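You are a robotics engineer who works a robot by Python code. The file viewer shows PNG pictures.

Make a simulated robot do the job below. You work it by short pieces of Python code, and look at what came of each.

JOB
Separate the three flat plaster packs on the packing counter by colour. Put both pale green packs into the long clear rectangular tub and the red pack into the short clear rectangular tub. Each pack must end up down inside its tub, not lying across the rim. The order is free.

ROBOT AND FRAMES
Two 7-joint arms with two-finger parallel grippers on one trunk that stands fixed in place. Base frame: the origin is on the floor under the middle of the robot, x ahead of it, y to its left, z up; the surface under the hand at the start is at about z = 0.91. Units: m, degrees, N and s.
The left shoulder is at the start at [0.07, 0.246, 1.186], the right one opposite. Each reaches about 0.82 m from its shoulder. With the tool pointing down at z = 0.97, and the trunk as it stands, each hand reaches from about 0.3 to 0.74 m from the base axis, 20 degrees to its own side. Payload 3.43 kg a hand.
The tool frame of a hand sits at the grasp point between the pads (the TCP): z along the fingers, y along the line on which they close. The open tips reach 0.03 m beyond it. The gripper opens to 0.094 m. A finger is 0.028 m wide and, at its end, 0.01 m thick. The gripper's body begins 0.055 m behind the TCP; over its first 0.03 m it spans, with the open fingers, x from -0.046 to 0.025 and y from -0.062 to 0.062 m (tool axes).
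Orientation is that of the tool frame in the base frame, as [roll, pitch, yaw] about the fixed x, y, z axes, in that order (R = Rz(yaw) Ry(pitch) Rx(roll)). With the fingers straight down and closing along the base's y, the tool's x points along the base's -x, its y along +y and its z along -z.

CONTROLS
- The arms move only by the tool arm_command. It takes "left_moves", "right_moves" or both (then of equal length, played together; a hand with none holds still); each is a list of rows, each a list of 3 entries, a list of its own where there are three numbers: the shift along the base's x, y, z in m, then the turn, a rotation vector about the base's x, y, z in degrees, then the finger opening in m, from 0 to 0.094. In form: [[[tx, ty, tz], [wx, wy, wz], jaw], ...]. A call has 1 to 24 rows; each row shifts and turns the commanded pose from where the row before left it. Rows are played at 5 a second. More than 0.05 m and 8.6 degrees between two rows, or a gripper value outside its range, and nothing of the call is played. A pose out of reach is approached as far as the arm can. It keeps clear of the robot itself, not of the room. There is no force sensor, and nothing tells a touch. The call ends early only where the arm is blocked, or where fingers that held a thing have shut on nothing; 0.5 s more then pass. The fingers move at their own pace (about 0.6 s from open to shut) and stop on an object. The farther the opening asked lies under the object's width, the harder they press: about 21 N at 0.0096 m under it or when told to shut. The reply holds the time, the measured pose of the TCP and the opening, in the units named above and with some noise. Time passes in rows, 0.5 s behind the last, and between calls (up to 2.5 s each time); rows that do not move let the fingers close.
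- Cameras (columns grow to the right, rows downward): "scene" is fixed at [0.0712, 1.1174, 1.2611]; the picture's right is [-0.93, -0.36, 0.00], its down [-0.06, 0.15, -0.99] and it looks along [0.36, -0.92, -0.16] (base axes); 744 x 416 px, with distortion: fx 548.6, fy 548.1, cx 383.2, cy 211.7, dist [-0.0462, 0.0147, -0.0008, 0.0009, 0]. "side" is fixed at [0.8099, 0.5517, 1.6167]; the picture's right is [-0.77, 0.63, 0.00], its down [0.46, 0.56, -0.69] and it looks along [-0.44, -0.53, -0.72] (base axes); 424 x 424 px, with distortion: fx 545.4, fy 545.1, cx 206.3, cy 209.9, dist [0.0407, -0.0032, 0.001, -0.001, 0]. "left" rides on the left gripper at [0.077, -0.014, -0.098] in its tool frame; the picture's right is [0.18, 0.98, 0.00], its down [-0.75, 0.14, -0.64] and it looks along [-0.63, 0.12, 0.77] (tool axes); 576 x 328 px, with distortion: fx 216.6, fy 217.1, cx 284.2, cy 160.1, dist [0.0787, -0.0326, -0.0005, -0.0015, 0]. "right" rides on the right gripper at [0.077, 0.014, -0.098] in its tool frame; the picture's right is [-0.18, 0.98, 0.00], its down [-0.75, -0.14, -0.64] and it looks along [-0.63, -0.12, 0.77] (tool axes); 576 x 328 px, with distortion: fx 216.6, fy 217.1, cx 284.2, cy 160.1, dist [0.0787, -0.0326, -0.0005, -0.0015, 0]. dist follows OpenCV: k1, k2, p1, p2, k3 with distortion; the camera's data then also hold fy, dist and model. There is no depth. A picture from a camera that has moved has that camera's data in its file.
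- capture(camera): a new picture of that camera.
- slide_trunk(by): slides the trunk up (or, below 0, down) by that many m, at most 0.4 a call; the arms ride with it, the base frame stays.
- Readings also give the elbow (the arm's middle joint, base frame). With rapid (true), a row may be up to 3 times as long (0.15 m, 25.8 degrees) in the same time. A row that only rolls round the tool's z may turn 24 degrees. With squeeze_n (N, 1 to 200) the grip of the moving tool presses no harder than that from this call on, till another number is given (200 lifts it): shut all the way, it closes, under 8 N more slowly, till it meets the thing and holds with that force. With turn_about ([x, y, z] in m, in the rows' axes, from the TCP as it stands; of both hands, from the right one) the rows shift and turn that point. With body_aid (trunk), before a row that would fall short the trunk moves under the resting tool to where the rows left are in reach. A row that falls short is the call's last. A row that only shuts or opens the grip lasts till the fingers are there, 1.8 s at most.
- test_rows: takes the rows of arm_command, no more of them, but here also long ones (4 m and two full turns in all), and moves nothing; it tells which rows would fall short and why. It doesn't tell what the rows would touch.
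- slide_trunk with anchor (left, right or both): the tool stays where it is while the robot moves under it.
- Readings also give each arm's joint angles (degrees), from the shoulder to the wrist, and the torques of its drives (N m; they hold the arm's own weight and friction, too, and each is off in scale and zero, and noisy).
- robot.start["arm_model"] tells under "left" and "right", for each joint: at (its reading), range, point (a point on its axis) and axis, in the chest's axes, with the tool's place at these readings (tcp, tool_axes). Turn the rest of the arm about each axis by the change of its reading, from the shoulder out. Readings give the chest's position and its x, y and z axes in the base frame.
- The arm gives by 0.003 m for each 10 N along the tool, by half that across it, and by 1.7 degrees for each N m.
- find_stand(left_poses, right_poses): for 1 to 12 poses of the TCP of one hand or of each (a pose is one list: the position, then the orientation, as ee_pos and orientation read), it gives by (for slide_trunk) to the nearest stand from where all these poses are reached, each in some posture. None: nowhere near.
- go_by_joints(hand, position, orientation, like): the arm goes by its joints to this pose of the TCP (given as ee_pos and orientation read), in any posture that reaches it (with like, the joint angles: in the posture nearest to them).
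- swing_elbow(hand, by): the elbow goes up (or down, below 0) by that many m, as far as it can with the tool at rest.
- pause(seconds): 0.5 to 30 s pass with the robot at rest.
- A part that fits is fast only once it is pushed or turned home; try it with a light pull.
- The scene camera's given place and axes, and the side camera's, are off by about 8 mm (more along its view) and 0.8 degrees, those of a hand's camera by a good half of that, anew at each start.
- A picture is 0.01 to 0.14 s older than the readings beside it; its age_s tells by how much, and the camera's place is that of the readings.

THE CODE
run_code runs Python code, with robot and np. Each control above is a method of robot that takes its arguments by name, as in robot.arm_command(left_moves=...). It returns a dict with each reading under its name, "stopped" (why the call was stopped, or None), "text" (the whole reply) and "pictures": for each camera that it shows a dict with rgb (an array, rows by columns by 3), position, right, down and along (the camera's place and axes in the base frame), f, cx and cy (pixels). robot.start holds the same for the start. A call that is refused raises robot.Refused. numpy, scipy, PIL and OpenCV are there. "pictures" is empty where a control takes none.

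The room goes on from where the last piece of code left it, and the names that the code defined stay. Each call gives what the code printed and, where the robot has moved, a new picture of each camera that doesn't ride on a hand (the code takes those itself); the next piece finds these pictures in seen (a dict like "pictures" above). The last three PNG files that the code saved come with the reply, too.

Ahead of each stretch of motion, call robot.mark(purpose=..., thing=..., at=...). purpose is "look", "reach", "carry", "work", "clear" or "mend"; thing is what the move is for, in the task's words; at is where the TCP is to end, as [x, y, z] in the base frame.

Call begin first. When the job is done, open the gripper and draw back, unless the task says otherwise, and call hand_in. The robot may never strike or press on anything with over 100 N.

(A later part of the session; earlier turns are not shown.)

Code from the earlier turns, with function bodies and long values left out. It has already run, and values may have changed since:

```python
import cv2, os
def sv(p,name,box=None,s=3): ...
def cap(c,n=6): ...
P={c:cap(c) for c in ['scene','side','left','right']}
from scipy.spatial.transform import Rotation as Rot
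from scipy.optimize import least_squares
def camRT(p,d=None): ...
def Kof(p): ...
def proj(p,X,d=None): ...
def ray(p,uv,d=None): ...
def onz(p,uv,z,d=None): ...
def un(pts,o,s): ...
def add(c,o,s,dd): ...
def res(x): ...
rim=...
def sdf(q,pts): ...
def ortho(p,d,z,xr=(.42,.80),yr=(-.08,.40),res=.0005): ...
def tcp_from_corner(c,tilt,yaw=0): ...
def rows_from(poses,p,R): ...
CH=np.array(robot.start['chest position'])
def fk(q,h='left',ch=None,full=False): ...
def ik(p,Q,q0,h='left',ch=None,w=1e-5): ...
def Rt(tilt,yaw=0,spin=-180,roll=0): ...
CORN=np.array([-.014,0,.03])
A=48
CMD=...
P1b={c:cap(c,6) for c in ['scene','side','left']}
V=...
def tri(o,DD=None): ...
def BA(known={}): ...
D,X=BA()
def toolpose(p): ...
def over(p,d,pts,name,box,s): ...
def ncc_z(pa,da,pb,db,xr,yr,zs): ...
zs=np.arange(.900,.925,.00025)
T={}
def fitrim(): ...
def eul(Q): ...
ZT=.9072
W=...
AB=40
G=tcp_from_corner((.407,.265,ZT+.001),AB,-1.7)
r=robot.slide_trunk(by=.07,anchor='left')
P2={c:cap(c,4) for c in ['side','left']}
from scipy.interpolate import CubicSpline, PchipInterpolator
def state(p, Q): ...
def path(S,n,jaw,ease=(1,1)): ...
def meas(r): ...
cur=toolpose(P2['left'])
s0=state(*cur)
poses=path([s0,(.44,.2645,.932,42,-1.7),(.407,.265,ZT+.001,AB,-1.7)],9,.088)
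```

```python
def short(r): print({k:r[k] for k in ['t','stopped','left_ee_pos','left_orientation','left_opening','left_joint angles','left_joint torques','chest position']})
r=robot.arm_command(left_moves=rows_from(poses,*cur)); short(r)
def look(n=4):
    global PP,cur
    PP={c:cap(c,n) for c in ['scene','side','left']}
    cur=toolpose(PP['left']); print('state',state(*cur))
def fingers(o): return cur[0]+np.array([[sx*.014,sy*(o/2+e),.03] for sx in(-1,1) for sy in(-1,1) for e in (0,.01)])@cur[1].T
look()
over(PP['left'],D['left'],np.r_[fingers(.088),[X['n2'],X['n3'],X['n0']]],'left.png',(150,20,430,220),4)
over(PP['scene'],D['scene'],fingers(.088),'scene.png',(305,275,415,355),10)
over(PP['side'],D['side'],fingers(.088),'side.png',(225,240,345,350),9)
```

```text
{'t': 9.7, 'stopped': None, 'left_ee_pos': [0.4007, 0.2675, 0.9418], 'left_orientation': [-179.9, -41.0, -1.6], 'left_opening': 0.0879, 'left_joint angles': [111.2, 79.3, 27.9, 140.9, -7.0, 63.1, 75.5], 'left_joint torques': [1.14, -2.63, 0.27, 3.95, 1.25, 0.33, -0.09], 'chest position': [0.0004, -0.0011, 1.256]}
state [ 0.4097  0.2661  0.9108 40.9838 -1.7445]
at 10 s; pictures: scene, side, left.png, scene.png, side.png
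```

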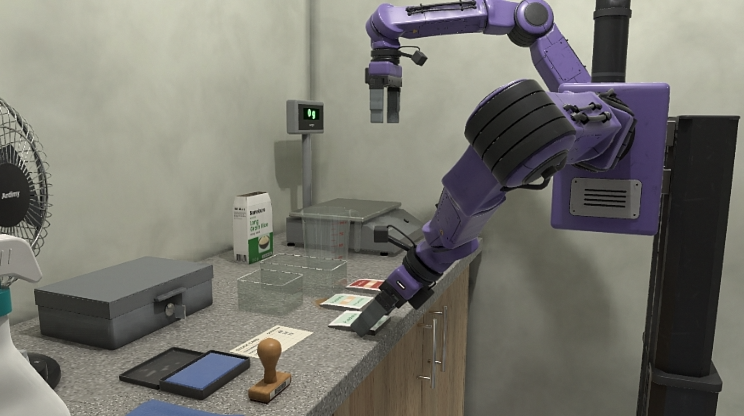

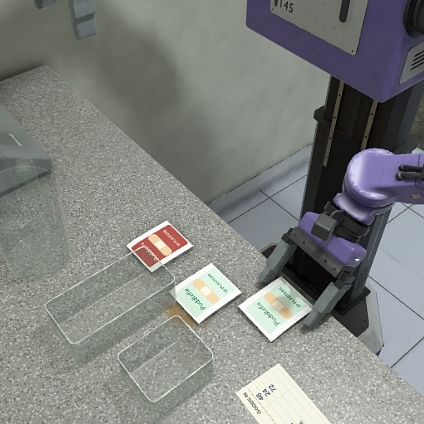

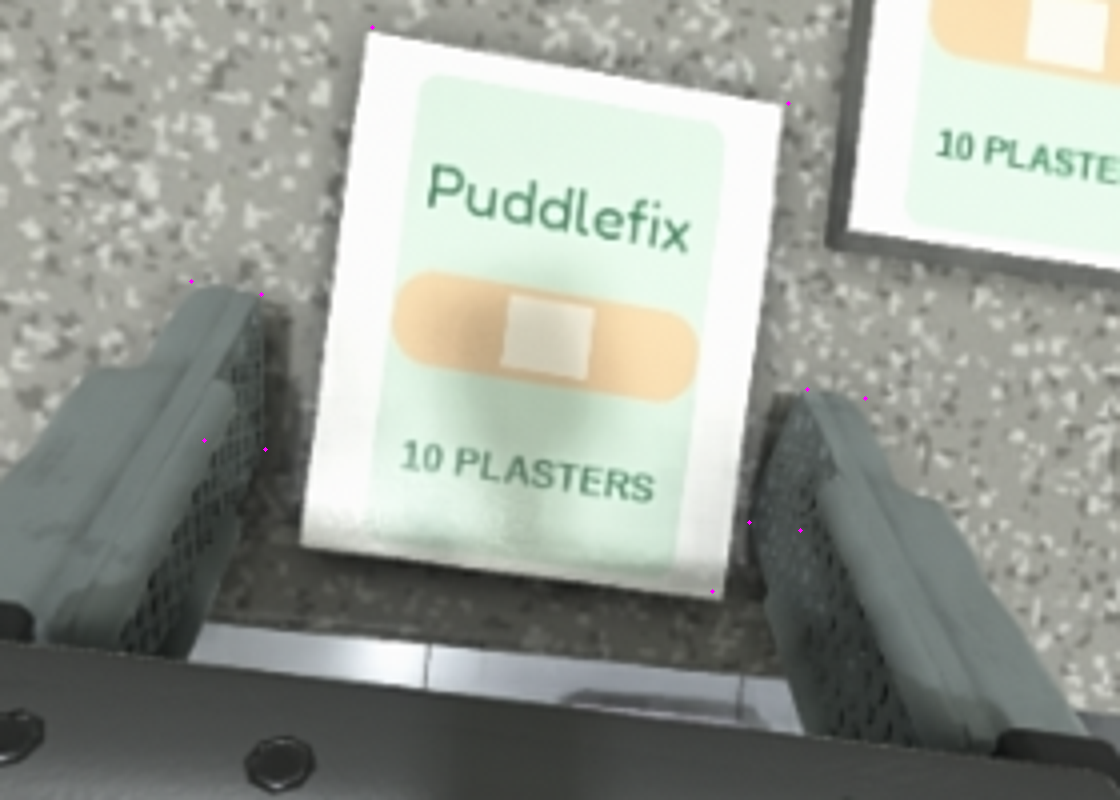

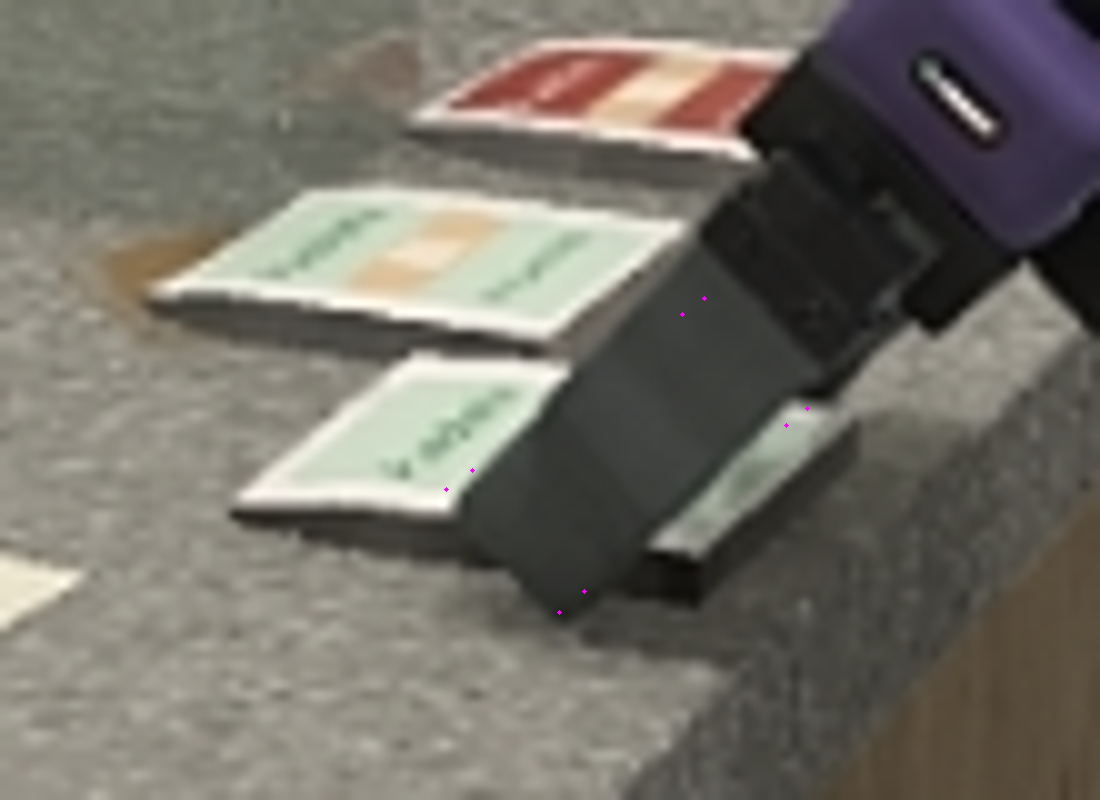

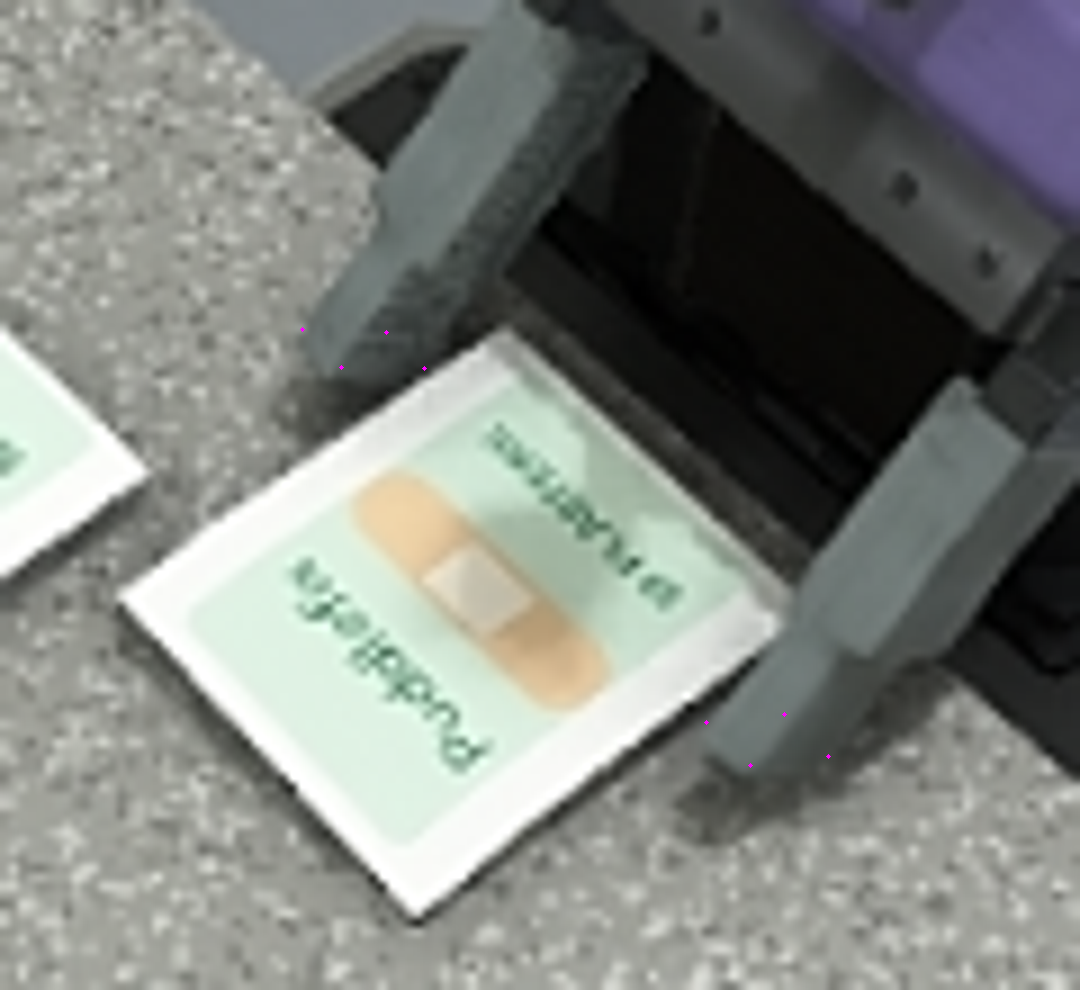

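```python
r=robot.arm_command(left_moves=[[[0,-.0015,.0032],[0,0,0],.083],[[0,0,0],[0,0,0],0.],[[0,0,0],[0,0,0],0.]],squeeze_n=10); short(r)
look()
o=r['left_opening']
over(PP['left'],D['left'],np.r_[fingers(o),[X['n2'],X['n3'],X['n0']]],'left.png',(150,20,430,220),4)
over(PP['scene'],D['scene'],fingers(o),'scene.png',(305,275,415,355),10)
over(PP['side'],D['side'],fingers(o),'side.png',(225,240,345,350),9)
```

```text
{'t': 11.1, 'stopped': None, 'left_ee_pos': [0.3976, 0.265, 0.9418], 'left_orientation': [-179.9, -40.2, -1.6], 'left_opening': 0.0727, 'left_joint angles': [111.5, 79.1, 27.8, 141.3, -5.9, 63.7, 74.9], 'left_joint torques': [4.0, -3.31, 3.37, 3.04, -0.09, -0.02, -0.17], 'chest position': [0.0004, 0.0001, 1.2547]}
state [ 0.4055  0.2657  0.9095 40.2327 -1.5872]
at 11 s; pictures: scene, side, left.png, scene.png, side.png
```

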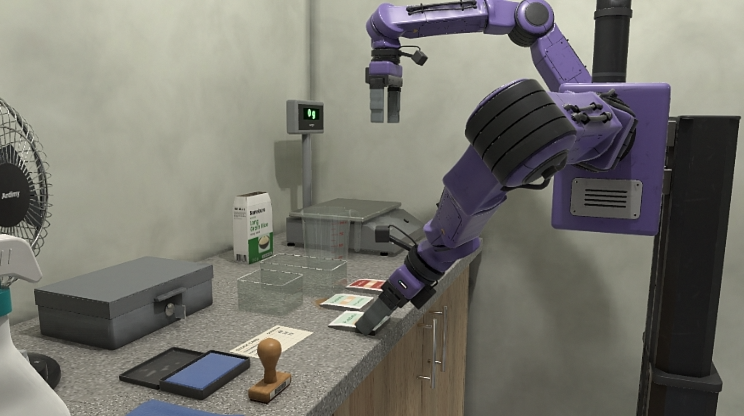

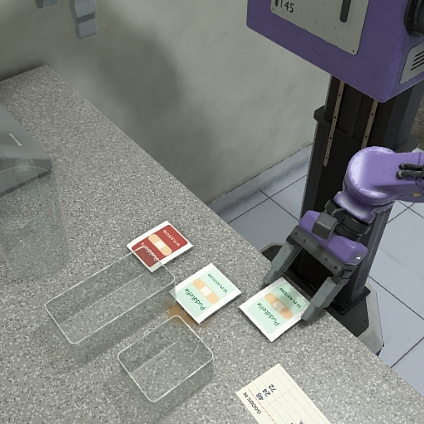

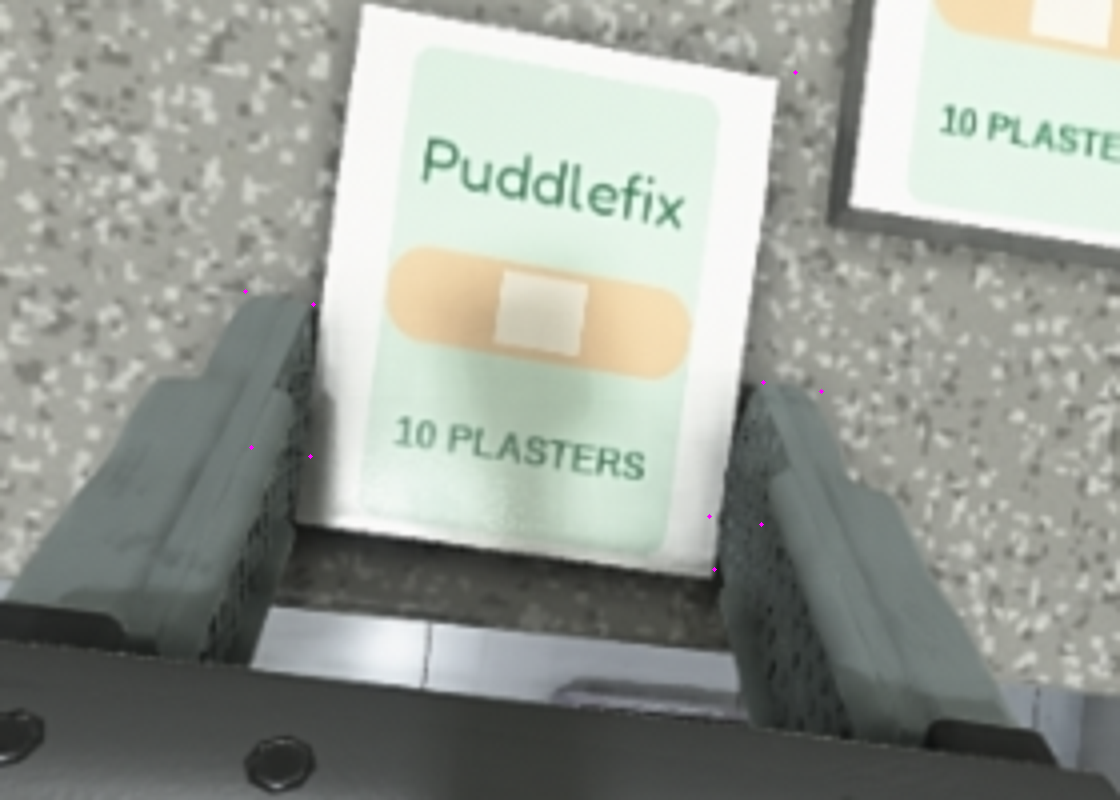

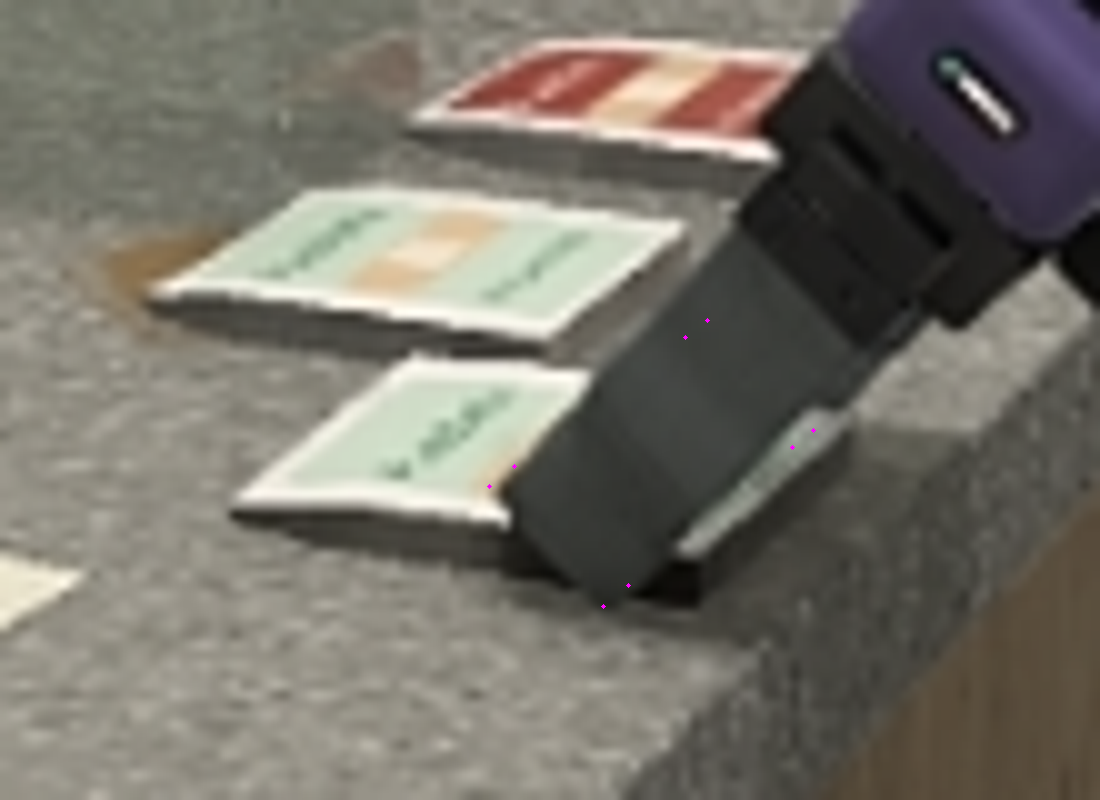

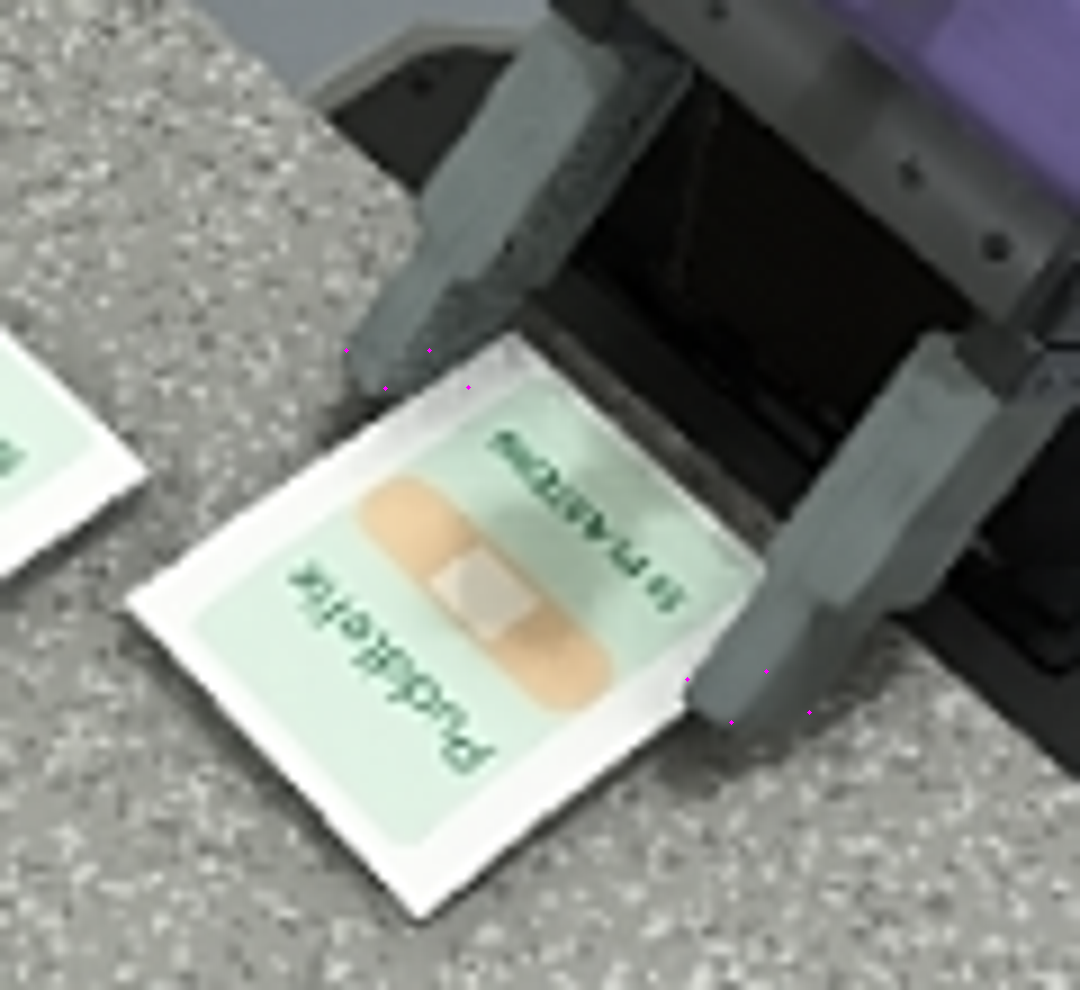

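```python
def packpts(p,Q,al,Lf,Lb=.01):
    # pack outline points for a pack gripped with tilt al
    Rg=Rt(al); g=np.array([[s,y,h] for s in np.linspace(-Lb,Lf,7) for y in np.linspace(-.0367,.0367,5) for h in (-.002,.008)])
    return p+(CORN+g@Rg)@Q.T
def rimpts(q):
    cx,cy,L,W,yaw,z,r=q; o=[]
    for u in np.linspace(-.5,.5,30): o+=[(cx+u*L,cy-W/2,z),(cx+u*L,cy+W/2,z),(cx-L/2,cy+u*W,z),(cx+L/2,cy+u*W,z)]
    return np.array(o)
from scipy.spatial.distance import cdist
def clear(poses,al,Lf):
    RP=np.r_[rimpts(T['long']),rimpts(T['short'])]
    print([ (round(float(cdist(packpts(p,Q,al,Lf),RP).min()),3),round(float(packpts(p,Q,al,Lf)[:,2].min()),3)) for p,Q,j in poses])
s0=state(*cur)
poses=path([s0,(.432,.258,.945,38,-1.4),(.50,.185,1.035,17,-.6),(.594,.119,1.048,-10,0)],15,0.)
clear(poses,40,.080)
rows=rows_from(poses,*cur); print(max(np.linalg.norm(r_[1]) for r_ in rows),max(np.linalg.norm(r_[0]) for r_ in rows))
tr=robot.test_rows(left_moves=rows+[[[0,0,-.066],[0,0,0],0]])['text']; print(tr)
if tr.startswith('every'):
    robot.mark(purpose='carry',thing='first pale green plaster pack',at=[float(v) for v in tcp_from_corner((.594,.119,.9815),-10)])
    r=robot.arm_command(left_moves=rows); short(r); look()
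    pts=np.r_[fingers(r['left_opening']),rimpts(T['long'])]
    over(PP['left'],D['left'],pts,'left.png',(150,0,430,220),4)
    over(PP['scene'],D['scene'],pts,'scene.png',(230,180,370,320),7)
    over(PP['side'],D['side'],pts,'side.png',(20,170,220,360),5)
```

```text
[(0.1, 0.913), (0.09, 0.922), (0.076, 0.936), (0.059, 0.952), (0.043, 0.97), (0.029, 0.986), (0.029, 0.997), (0.034, 1.002), (0.031, 1.001), (0.028, 0.998), (0.025, 0.995), (0.023, 0.991), (0.019, 0.988), (0.017, 0.986), (0.016, 0.985)]
5.598542331289261 0.03155842647256487
every row is in reach
{'t': 14.6, 'stopped': None, 'left_ee_pos': [0.6145, 0.117, 1.0762], 'left_orientation': [179.9, 10.4, 0.0], 'left_opening': 0.0723, 'left_joint angles': [105.6, 9.3, 55.9, 49.1, 95.2, 105.0, -2.3], 'left_joint torques': [13.59, -0.2, 4.55, -4.63, -0.02, 0.1, 0.01], 'chest position': [0.0008, 0.0, 1.2547]}
state [  0.5948   0.115    1.0487 -10.179   -0.0388]
at 15 s; pictures: scene, side, left.png, scene.png, side.png
```

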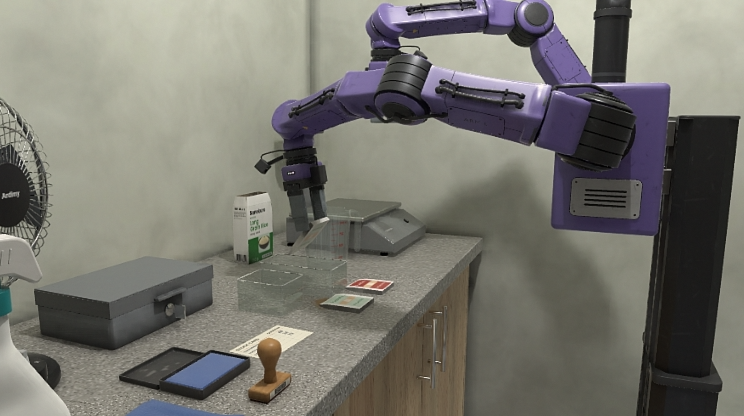

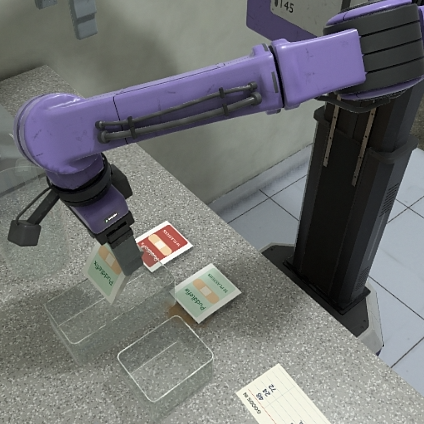

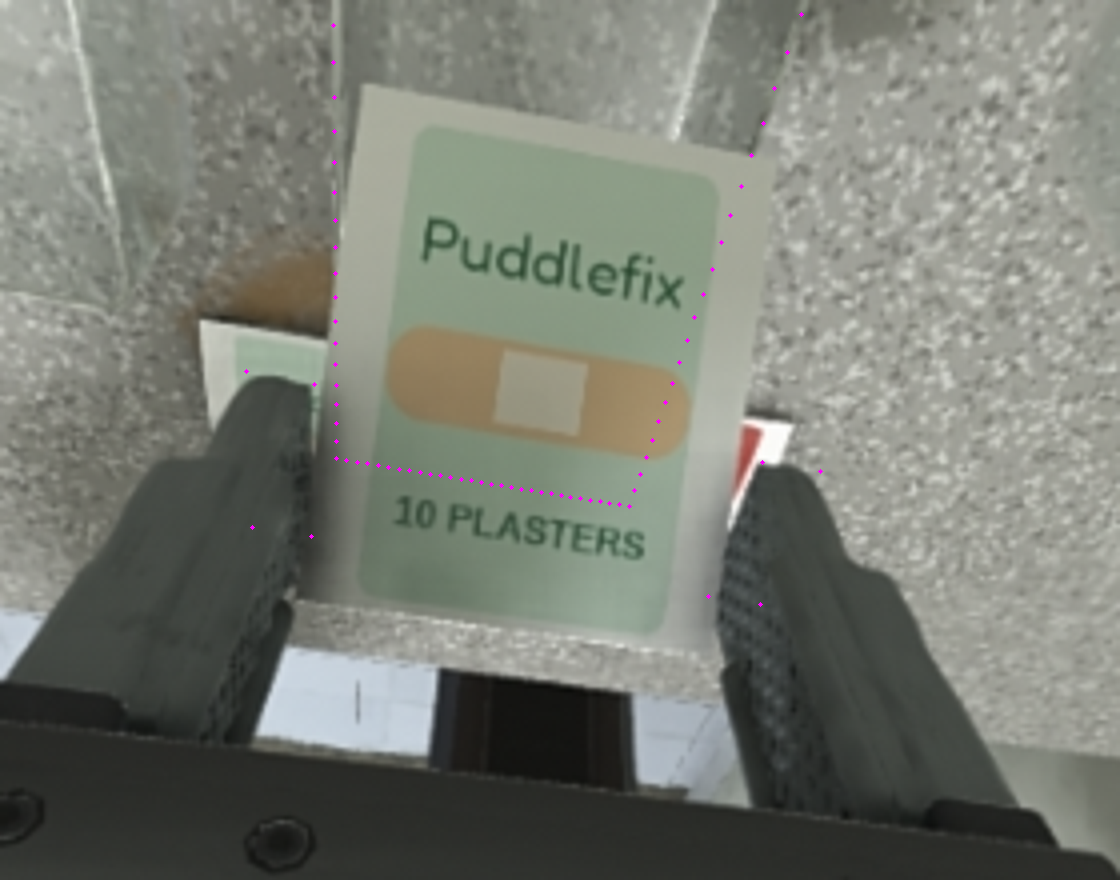

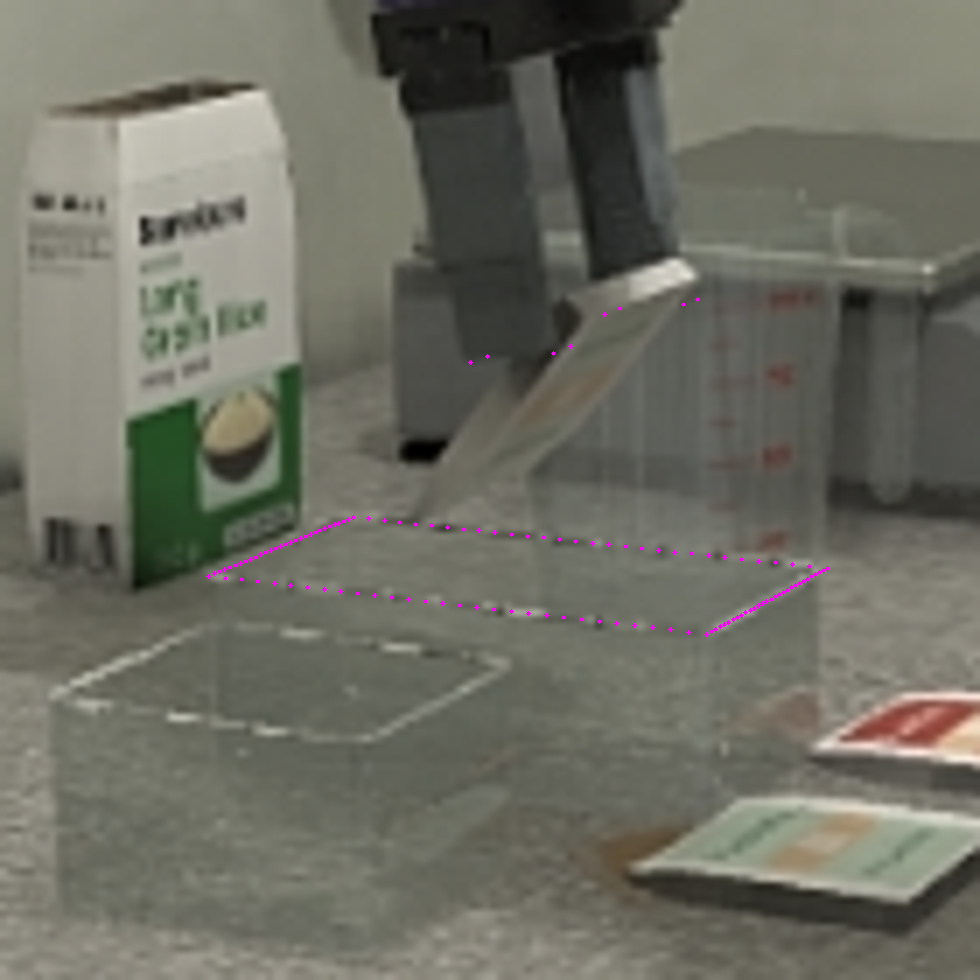

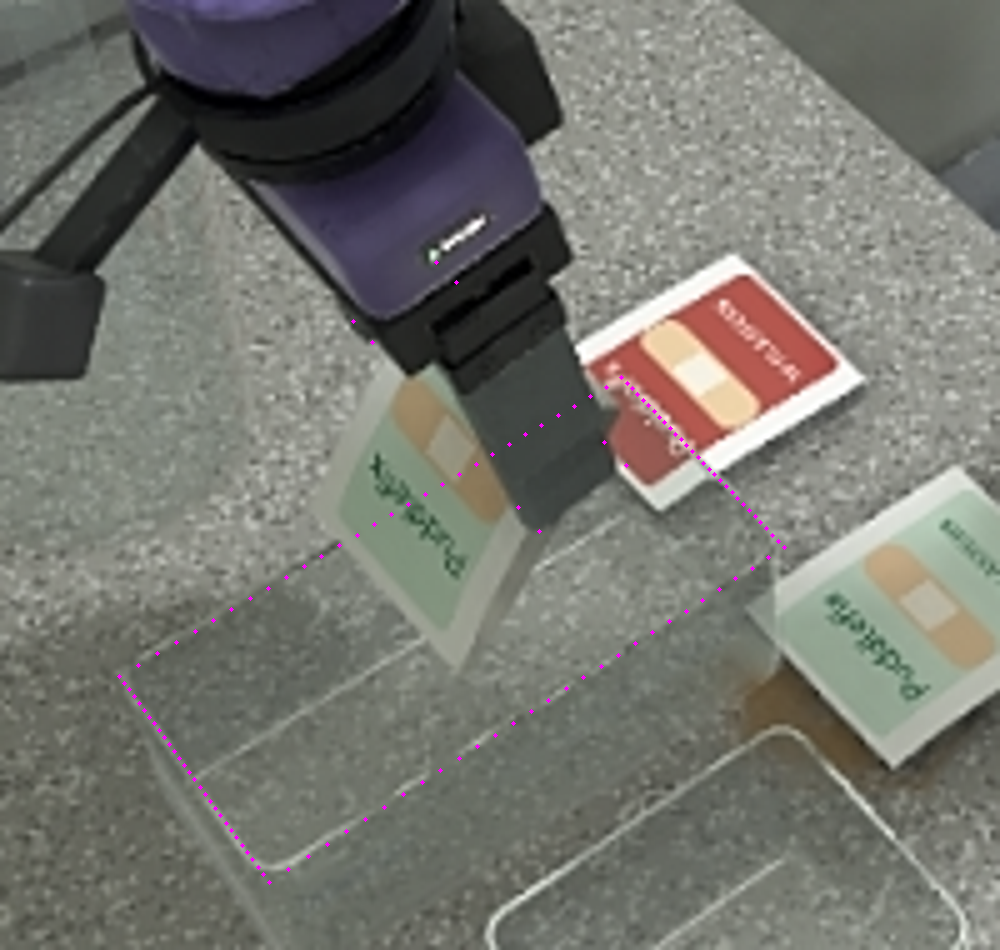

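```python
def pair(p,uv,w=.0735):
    zs=np.linspace(.9,1.1,2001); t,v=ray(p,uv,D['left'])
    a=t+v[0]*((zs-t[2])/v[0,2])[:,None]; b=t+v[1]*((zs-t[2])/v[1,2])[:,None]
    i=np.argmin(abs(np.linalg.norm(a-b,axis=1)-w)); return np.array([a[i],b[i],(a[i]+b[i])/2])
print(pair(PP['left'],un([(362,84),(778,158)],(150,0),4)))
print(pair(PP['left'],un([(297,601),(716,657)],(150,0),4)))
print(onz(PP['left'],un([(337,5),(339,170),(806,5),(776,100)],(150,0),4),.9705,D['left']))
V['l']=('left',PP['left']);V['s']=('side',PP['side'])
print(tri({'l':un((362,84),(150,0),4),'s':un((457,671),(20,170),5)}),tri({'l':un((778,158),(150,0),4),'s':un((313,507),(20,170),5)}))
sv(PP['left'],'left.png',(215,0,375,70),8)
```

```text
[[0.6449 0.152  0.9906]
 [0.6475 0.0786 0.9906]
 [0.6462 0.1153 0.9906]]
[[0.5915 0.1513 1.061 ]
 [0.5922 0.0778 1.061 ]
 [0.5918 0.1146 1.061 ]]
[[0.6491 0.1594 0.9705]
 [0.6215 0.1592 0.9705]
 [0.6647 0.0776 0.9705]
 [0.65   0.077  0.9705]]
[0.6476 0.1516 0.9943] [0.6502 0.0803 0.9955]
at 15 s; pictures: left.png
```

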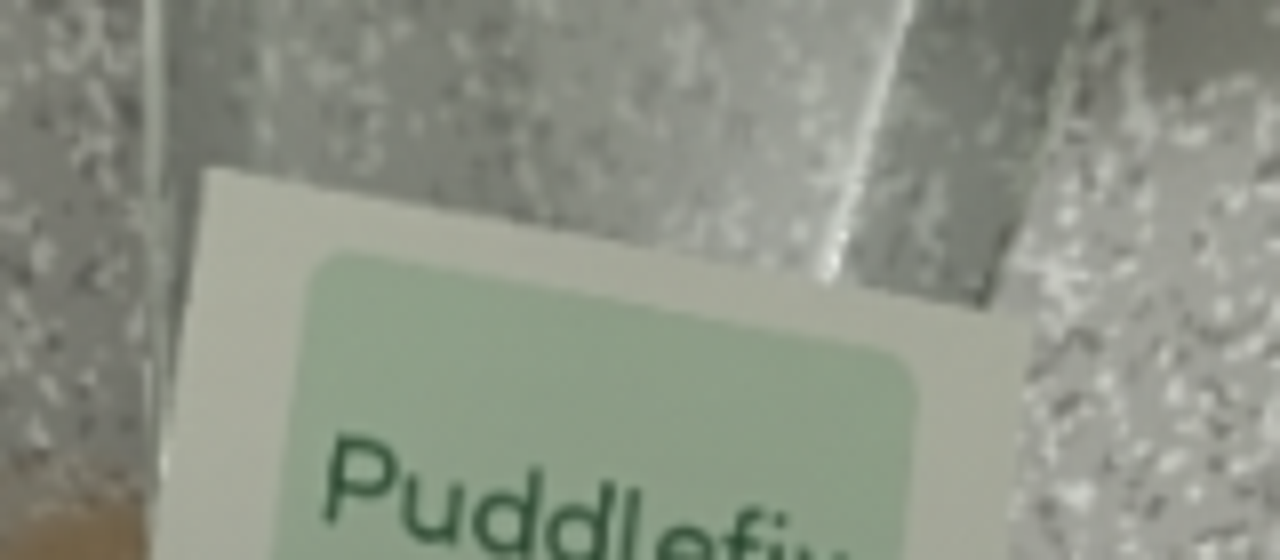

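```python
s0=state(*cur)
poses=path([s0,s0+[.0005,.003,-.012,0,0],s0+[.001,.0031,-.067,0,0]],7,0.)
r=robot.arm_command(left_moves=rows_from(poses,*cur)); short(r); look()
pts=np.r_[fingers(r['left_opening']),rimpts(T['long'])[::3]]
over(PP['left'],D['left'],pts,'left.png',(150,0,430,220),4)
over(PP['scene'],D['scene'],pts,'scene.png',(230,200,370,320),8)
over(PP['side'],D['side'],pts,'side.png',(20,190,220,380),5)
```

```text
{'t': 16.3, 'stopped': None, 'left_ee_pos': [0.6176, 0.1202, 1.0104], 'left_orientation': [-180.0, 10.2, -0.1], 'left_opening': 0.0723, 'left_joint angles': [98.3, 8.8, 56.1, 46.7, 94.7, 98.4, -0.3], 'left_joint torques': [13.78, 0.88, 4.78, -3.62, -0.05, 0.15, -0.03], 'chest position': [0.0008, 0.0001, 1.2547]}
state [  0.5986   0.1196   0.9843 -10.2029  -0.0129]
at 16 s; pictures: scene, side, left.png, scene.png, side.png
```

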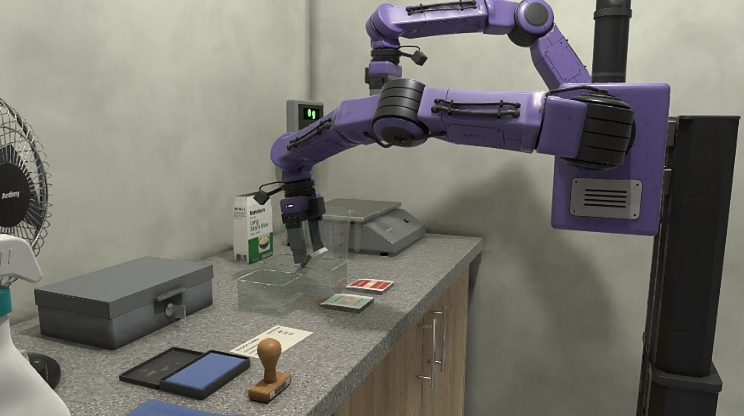

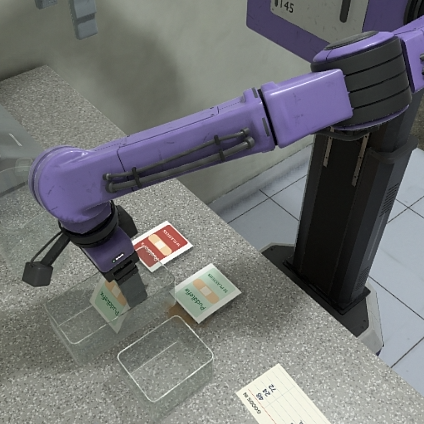

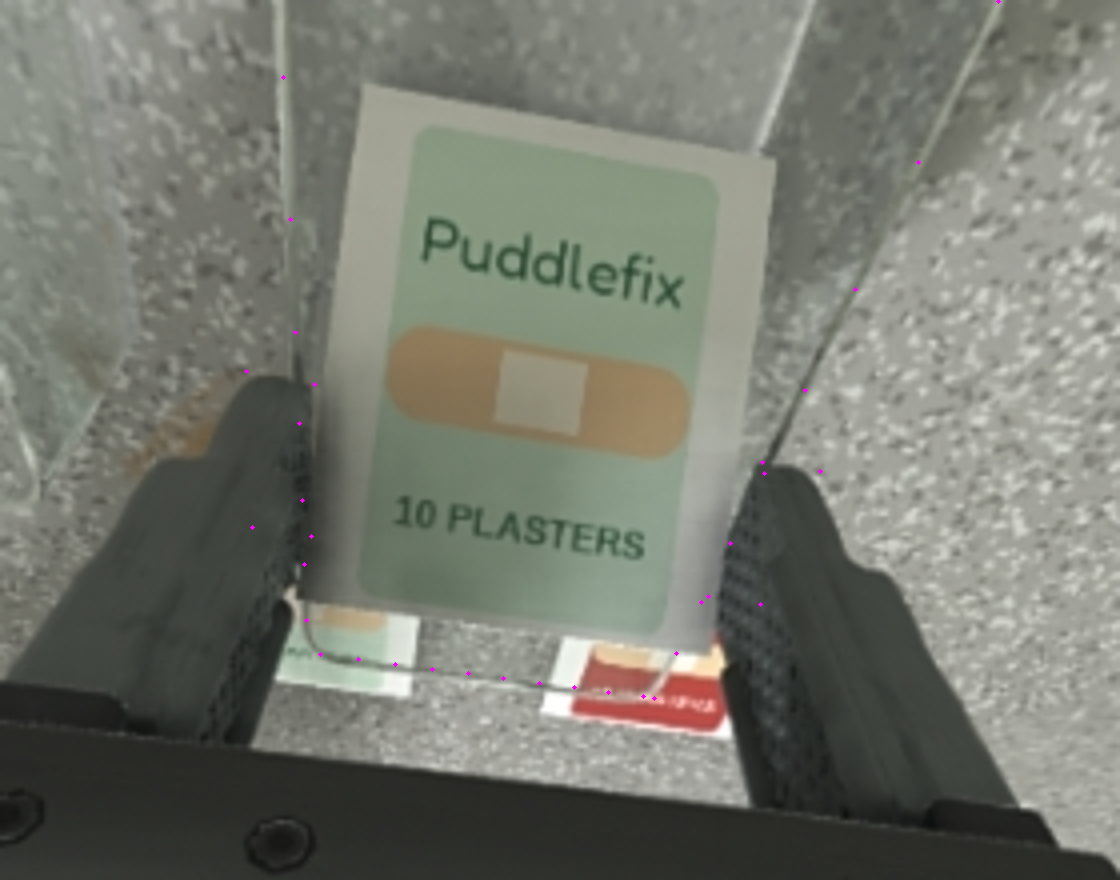

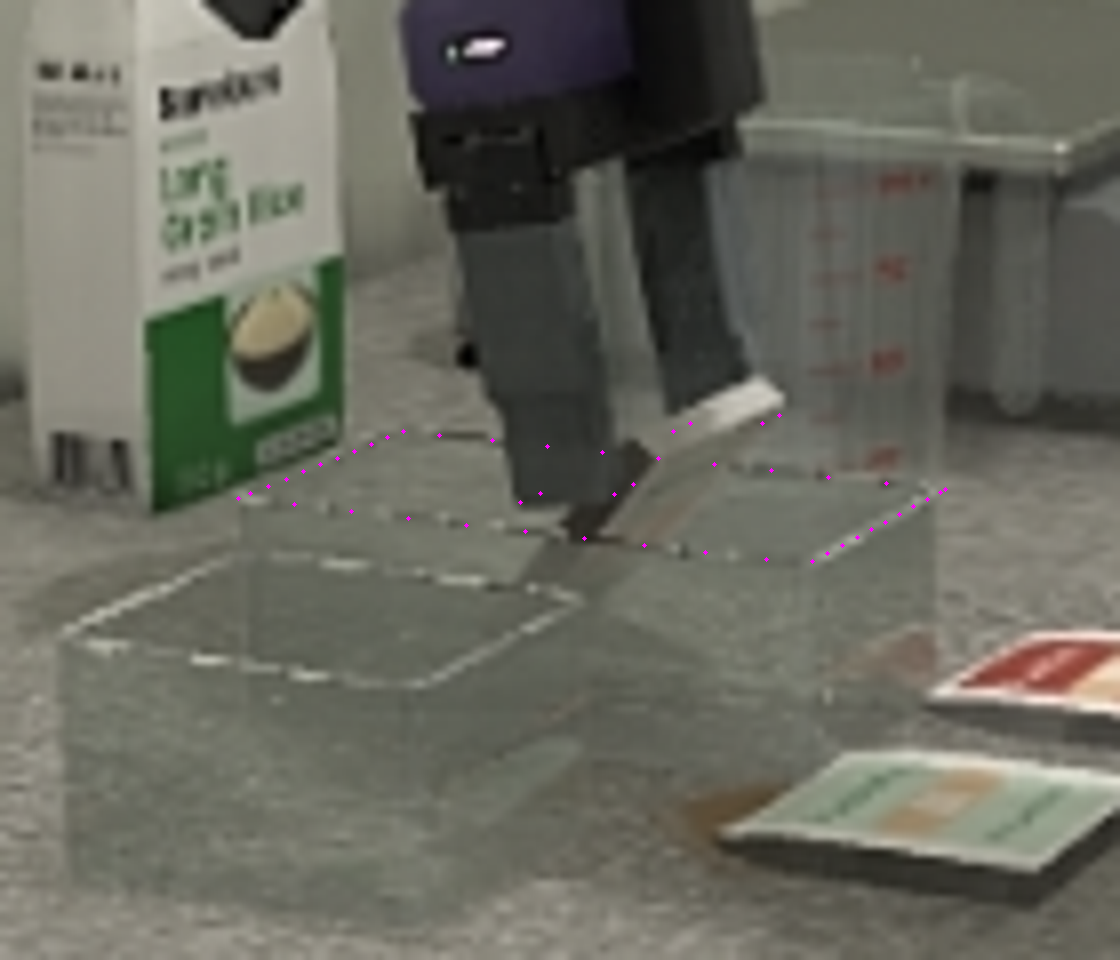

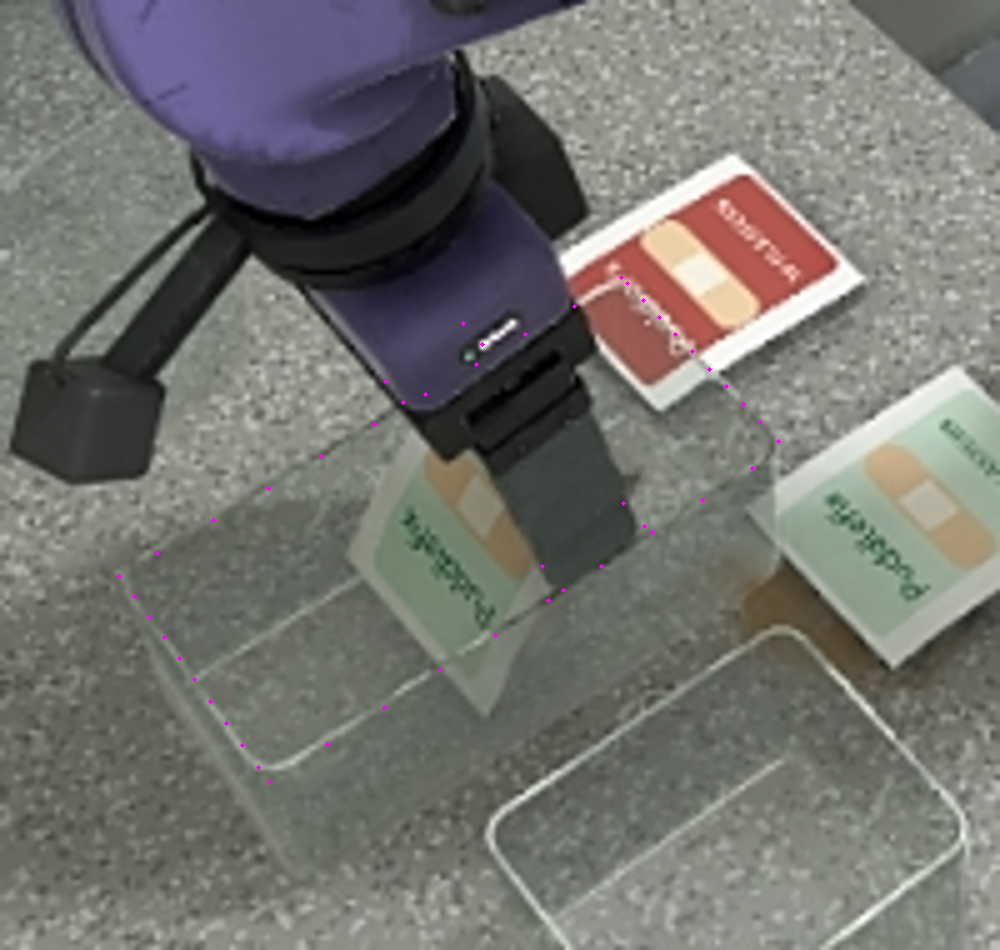

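```python
r=robot.arm_command(left_moves=[[[0,0,-.005],[0,0,0],0.],[[0,0,0],[0,0,0],0.]]); 
robot.mark(purpose='clear',thing='first pale green plaster pack',at=r['left_ee_pos'])
r=robot.arm_command(left_moves=[[[0,0,0],[0,0,0],.088]]); short(r); look(2)
sv(PP['left'],'rel.png',(150,0,430,220),3)
s0=(state(*cur)+state(*meas(r)))/2
poses=path([s0,(.575,.125,.995,4,0),(.505,.163,.987,34,0),(.473,.174,.936,A,0)],13,.088)
rows=rows_from(poses,tcp_from_corner(s0[:3],s0[3],s0[4]),Rt(s0[3],s0[4])); print(max(np.linalg.norm(r_[1]) for r_ in rows))
RP=np.r_[rimpts(T['long']),rimpts(T['short'])]
FP=np.array([[x,sy*(.044+e),z] for x in(-.014,0,.014) for sy in(-1,1) for e in (0,.01) for z in (.03,.015,0,-.02)])
print([round(float(cdist(p+FP@Q.T,RP).min()),3) for p,Q,j in poses])
print(robot.test_rows(left_moves=rows)['text'])
```

```text
{'t': 17.6, 'stopped': None, 'left_ee_pos': [0.616, 0.1205, 1.0062], 'left_orientation': [-179.5, 10.4, 0.0], 'left_opening': 0.0884, 'left_joint angles': [97.8, 8.2, 55.9, 46.1, 94.5, 98.4, -0.3], 'left_joint torques': [13.67, -0.36, 4.4, -4.51, 0.0, 0.24, -0.03], 'chest position': [0.0007, 0.0, 1.2547]}
state [  0.5971   0.1189   0.9784 -10.2921  -0.0739]
7.05967068294935
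[0.008, 0.015, 0.024, 0.026, 0.025, 0.025, 0.03, 0.037, 0.041, 0.043, 0.048, 0.054, 0.056]
every row is in reach
at 18 s; pictures: scene, side, rel.png
```

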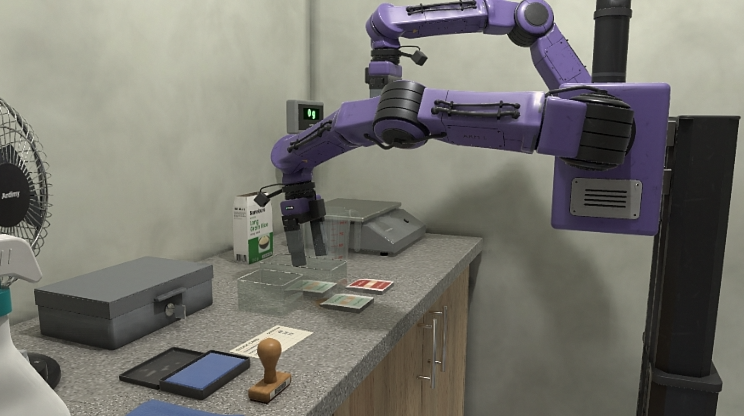

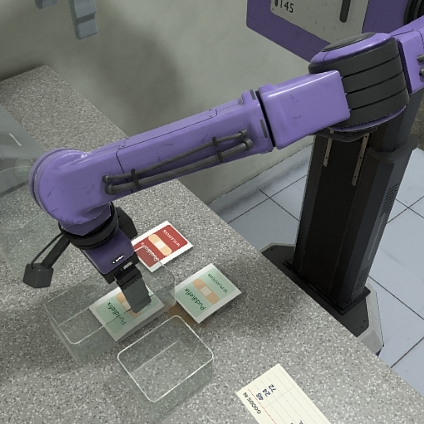

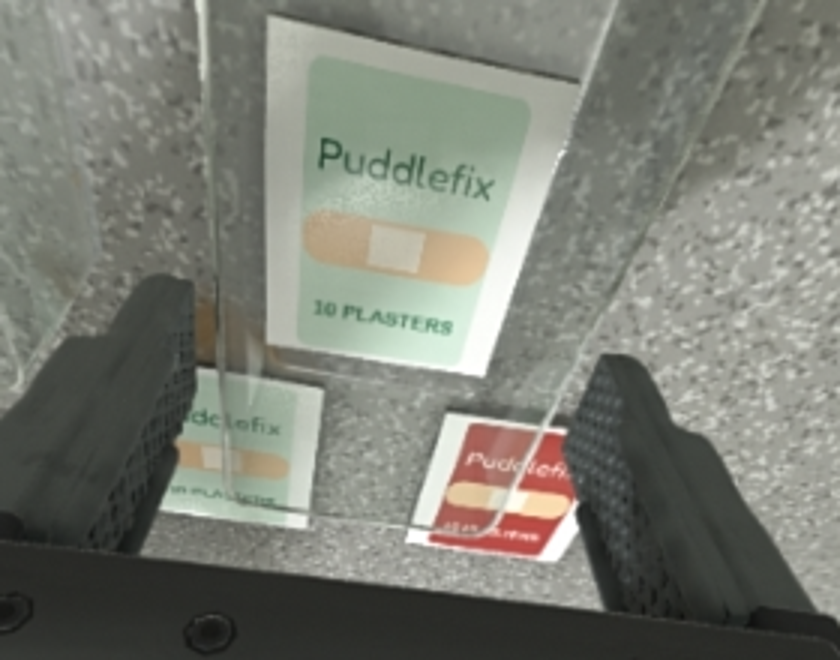

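```python
print('pack in tub',onz(PP['left'],un([(267,14),(583,81),(268,345),(483,376)],(150,0),3),.918,D['left']))
robot.mark(purpose='reach',thing='second pale green plaster pack',at=[float(v) for v in tcp_from_corner((.473,.174,.9112),A)])
r=robot.arm_command(left_moves=rows); short(r); look()
print(state(*meas(r)))
pts=np.r_[fingers(r['left_opening']),[X[k] for k in X if k[0] in 'ar']]
over(PP['left'],D['left'],pts,'left.png',(150,0,500,220),4)
over(PP['scene'],D['scene'],pts,'scene.png',(300,255,410,335),10)
over(PP['side'],D['side'],pts,'side.png',(160,210,280,330),8)
```

```text
pack in tub [[0.6553 0.1577 0.918 ]
 [0.6564 0.0855 0.918 ]
 [0.5648 0.1562 0.918 ]
 [0.5669 0.0837 0.918 ]]
{'t': 20.6, 'stopped': None, 'left_ee_pos': [0.4602, 0.1762, 0.9672], 'left_orientation': [-180.0, -47.8, 0.2], 'left_opening': 0.0884, 'left_joint angles': [110.9, 42.0, 35.7, 133.1, -3.9, 76.6, 99.7], 'left_joint torques': [8.14, -2.19, 5.04, 0.77, -0.84, 0.32, 0.02], 'chest position': [0.0008, 0.0002, 1.2547]}
state [ 0.4732  0.1726  0.9377 47.9877  0.0856]
[ 0.473   0.1762  0.9367 47.8     0.2   ]
at 21 s; pictures: scene, side, left.png, scene.png, side.png
```

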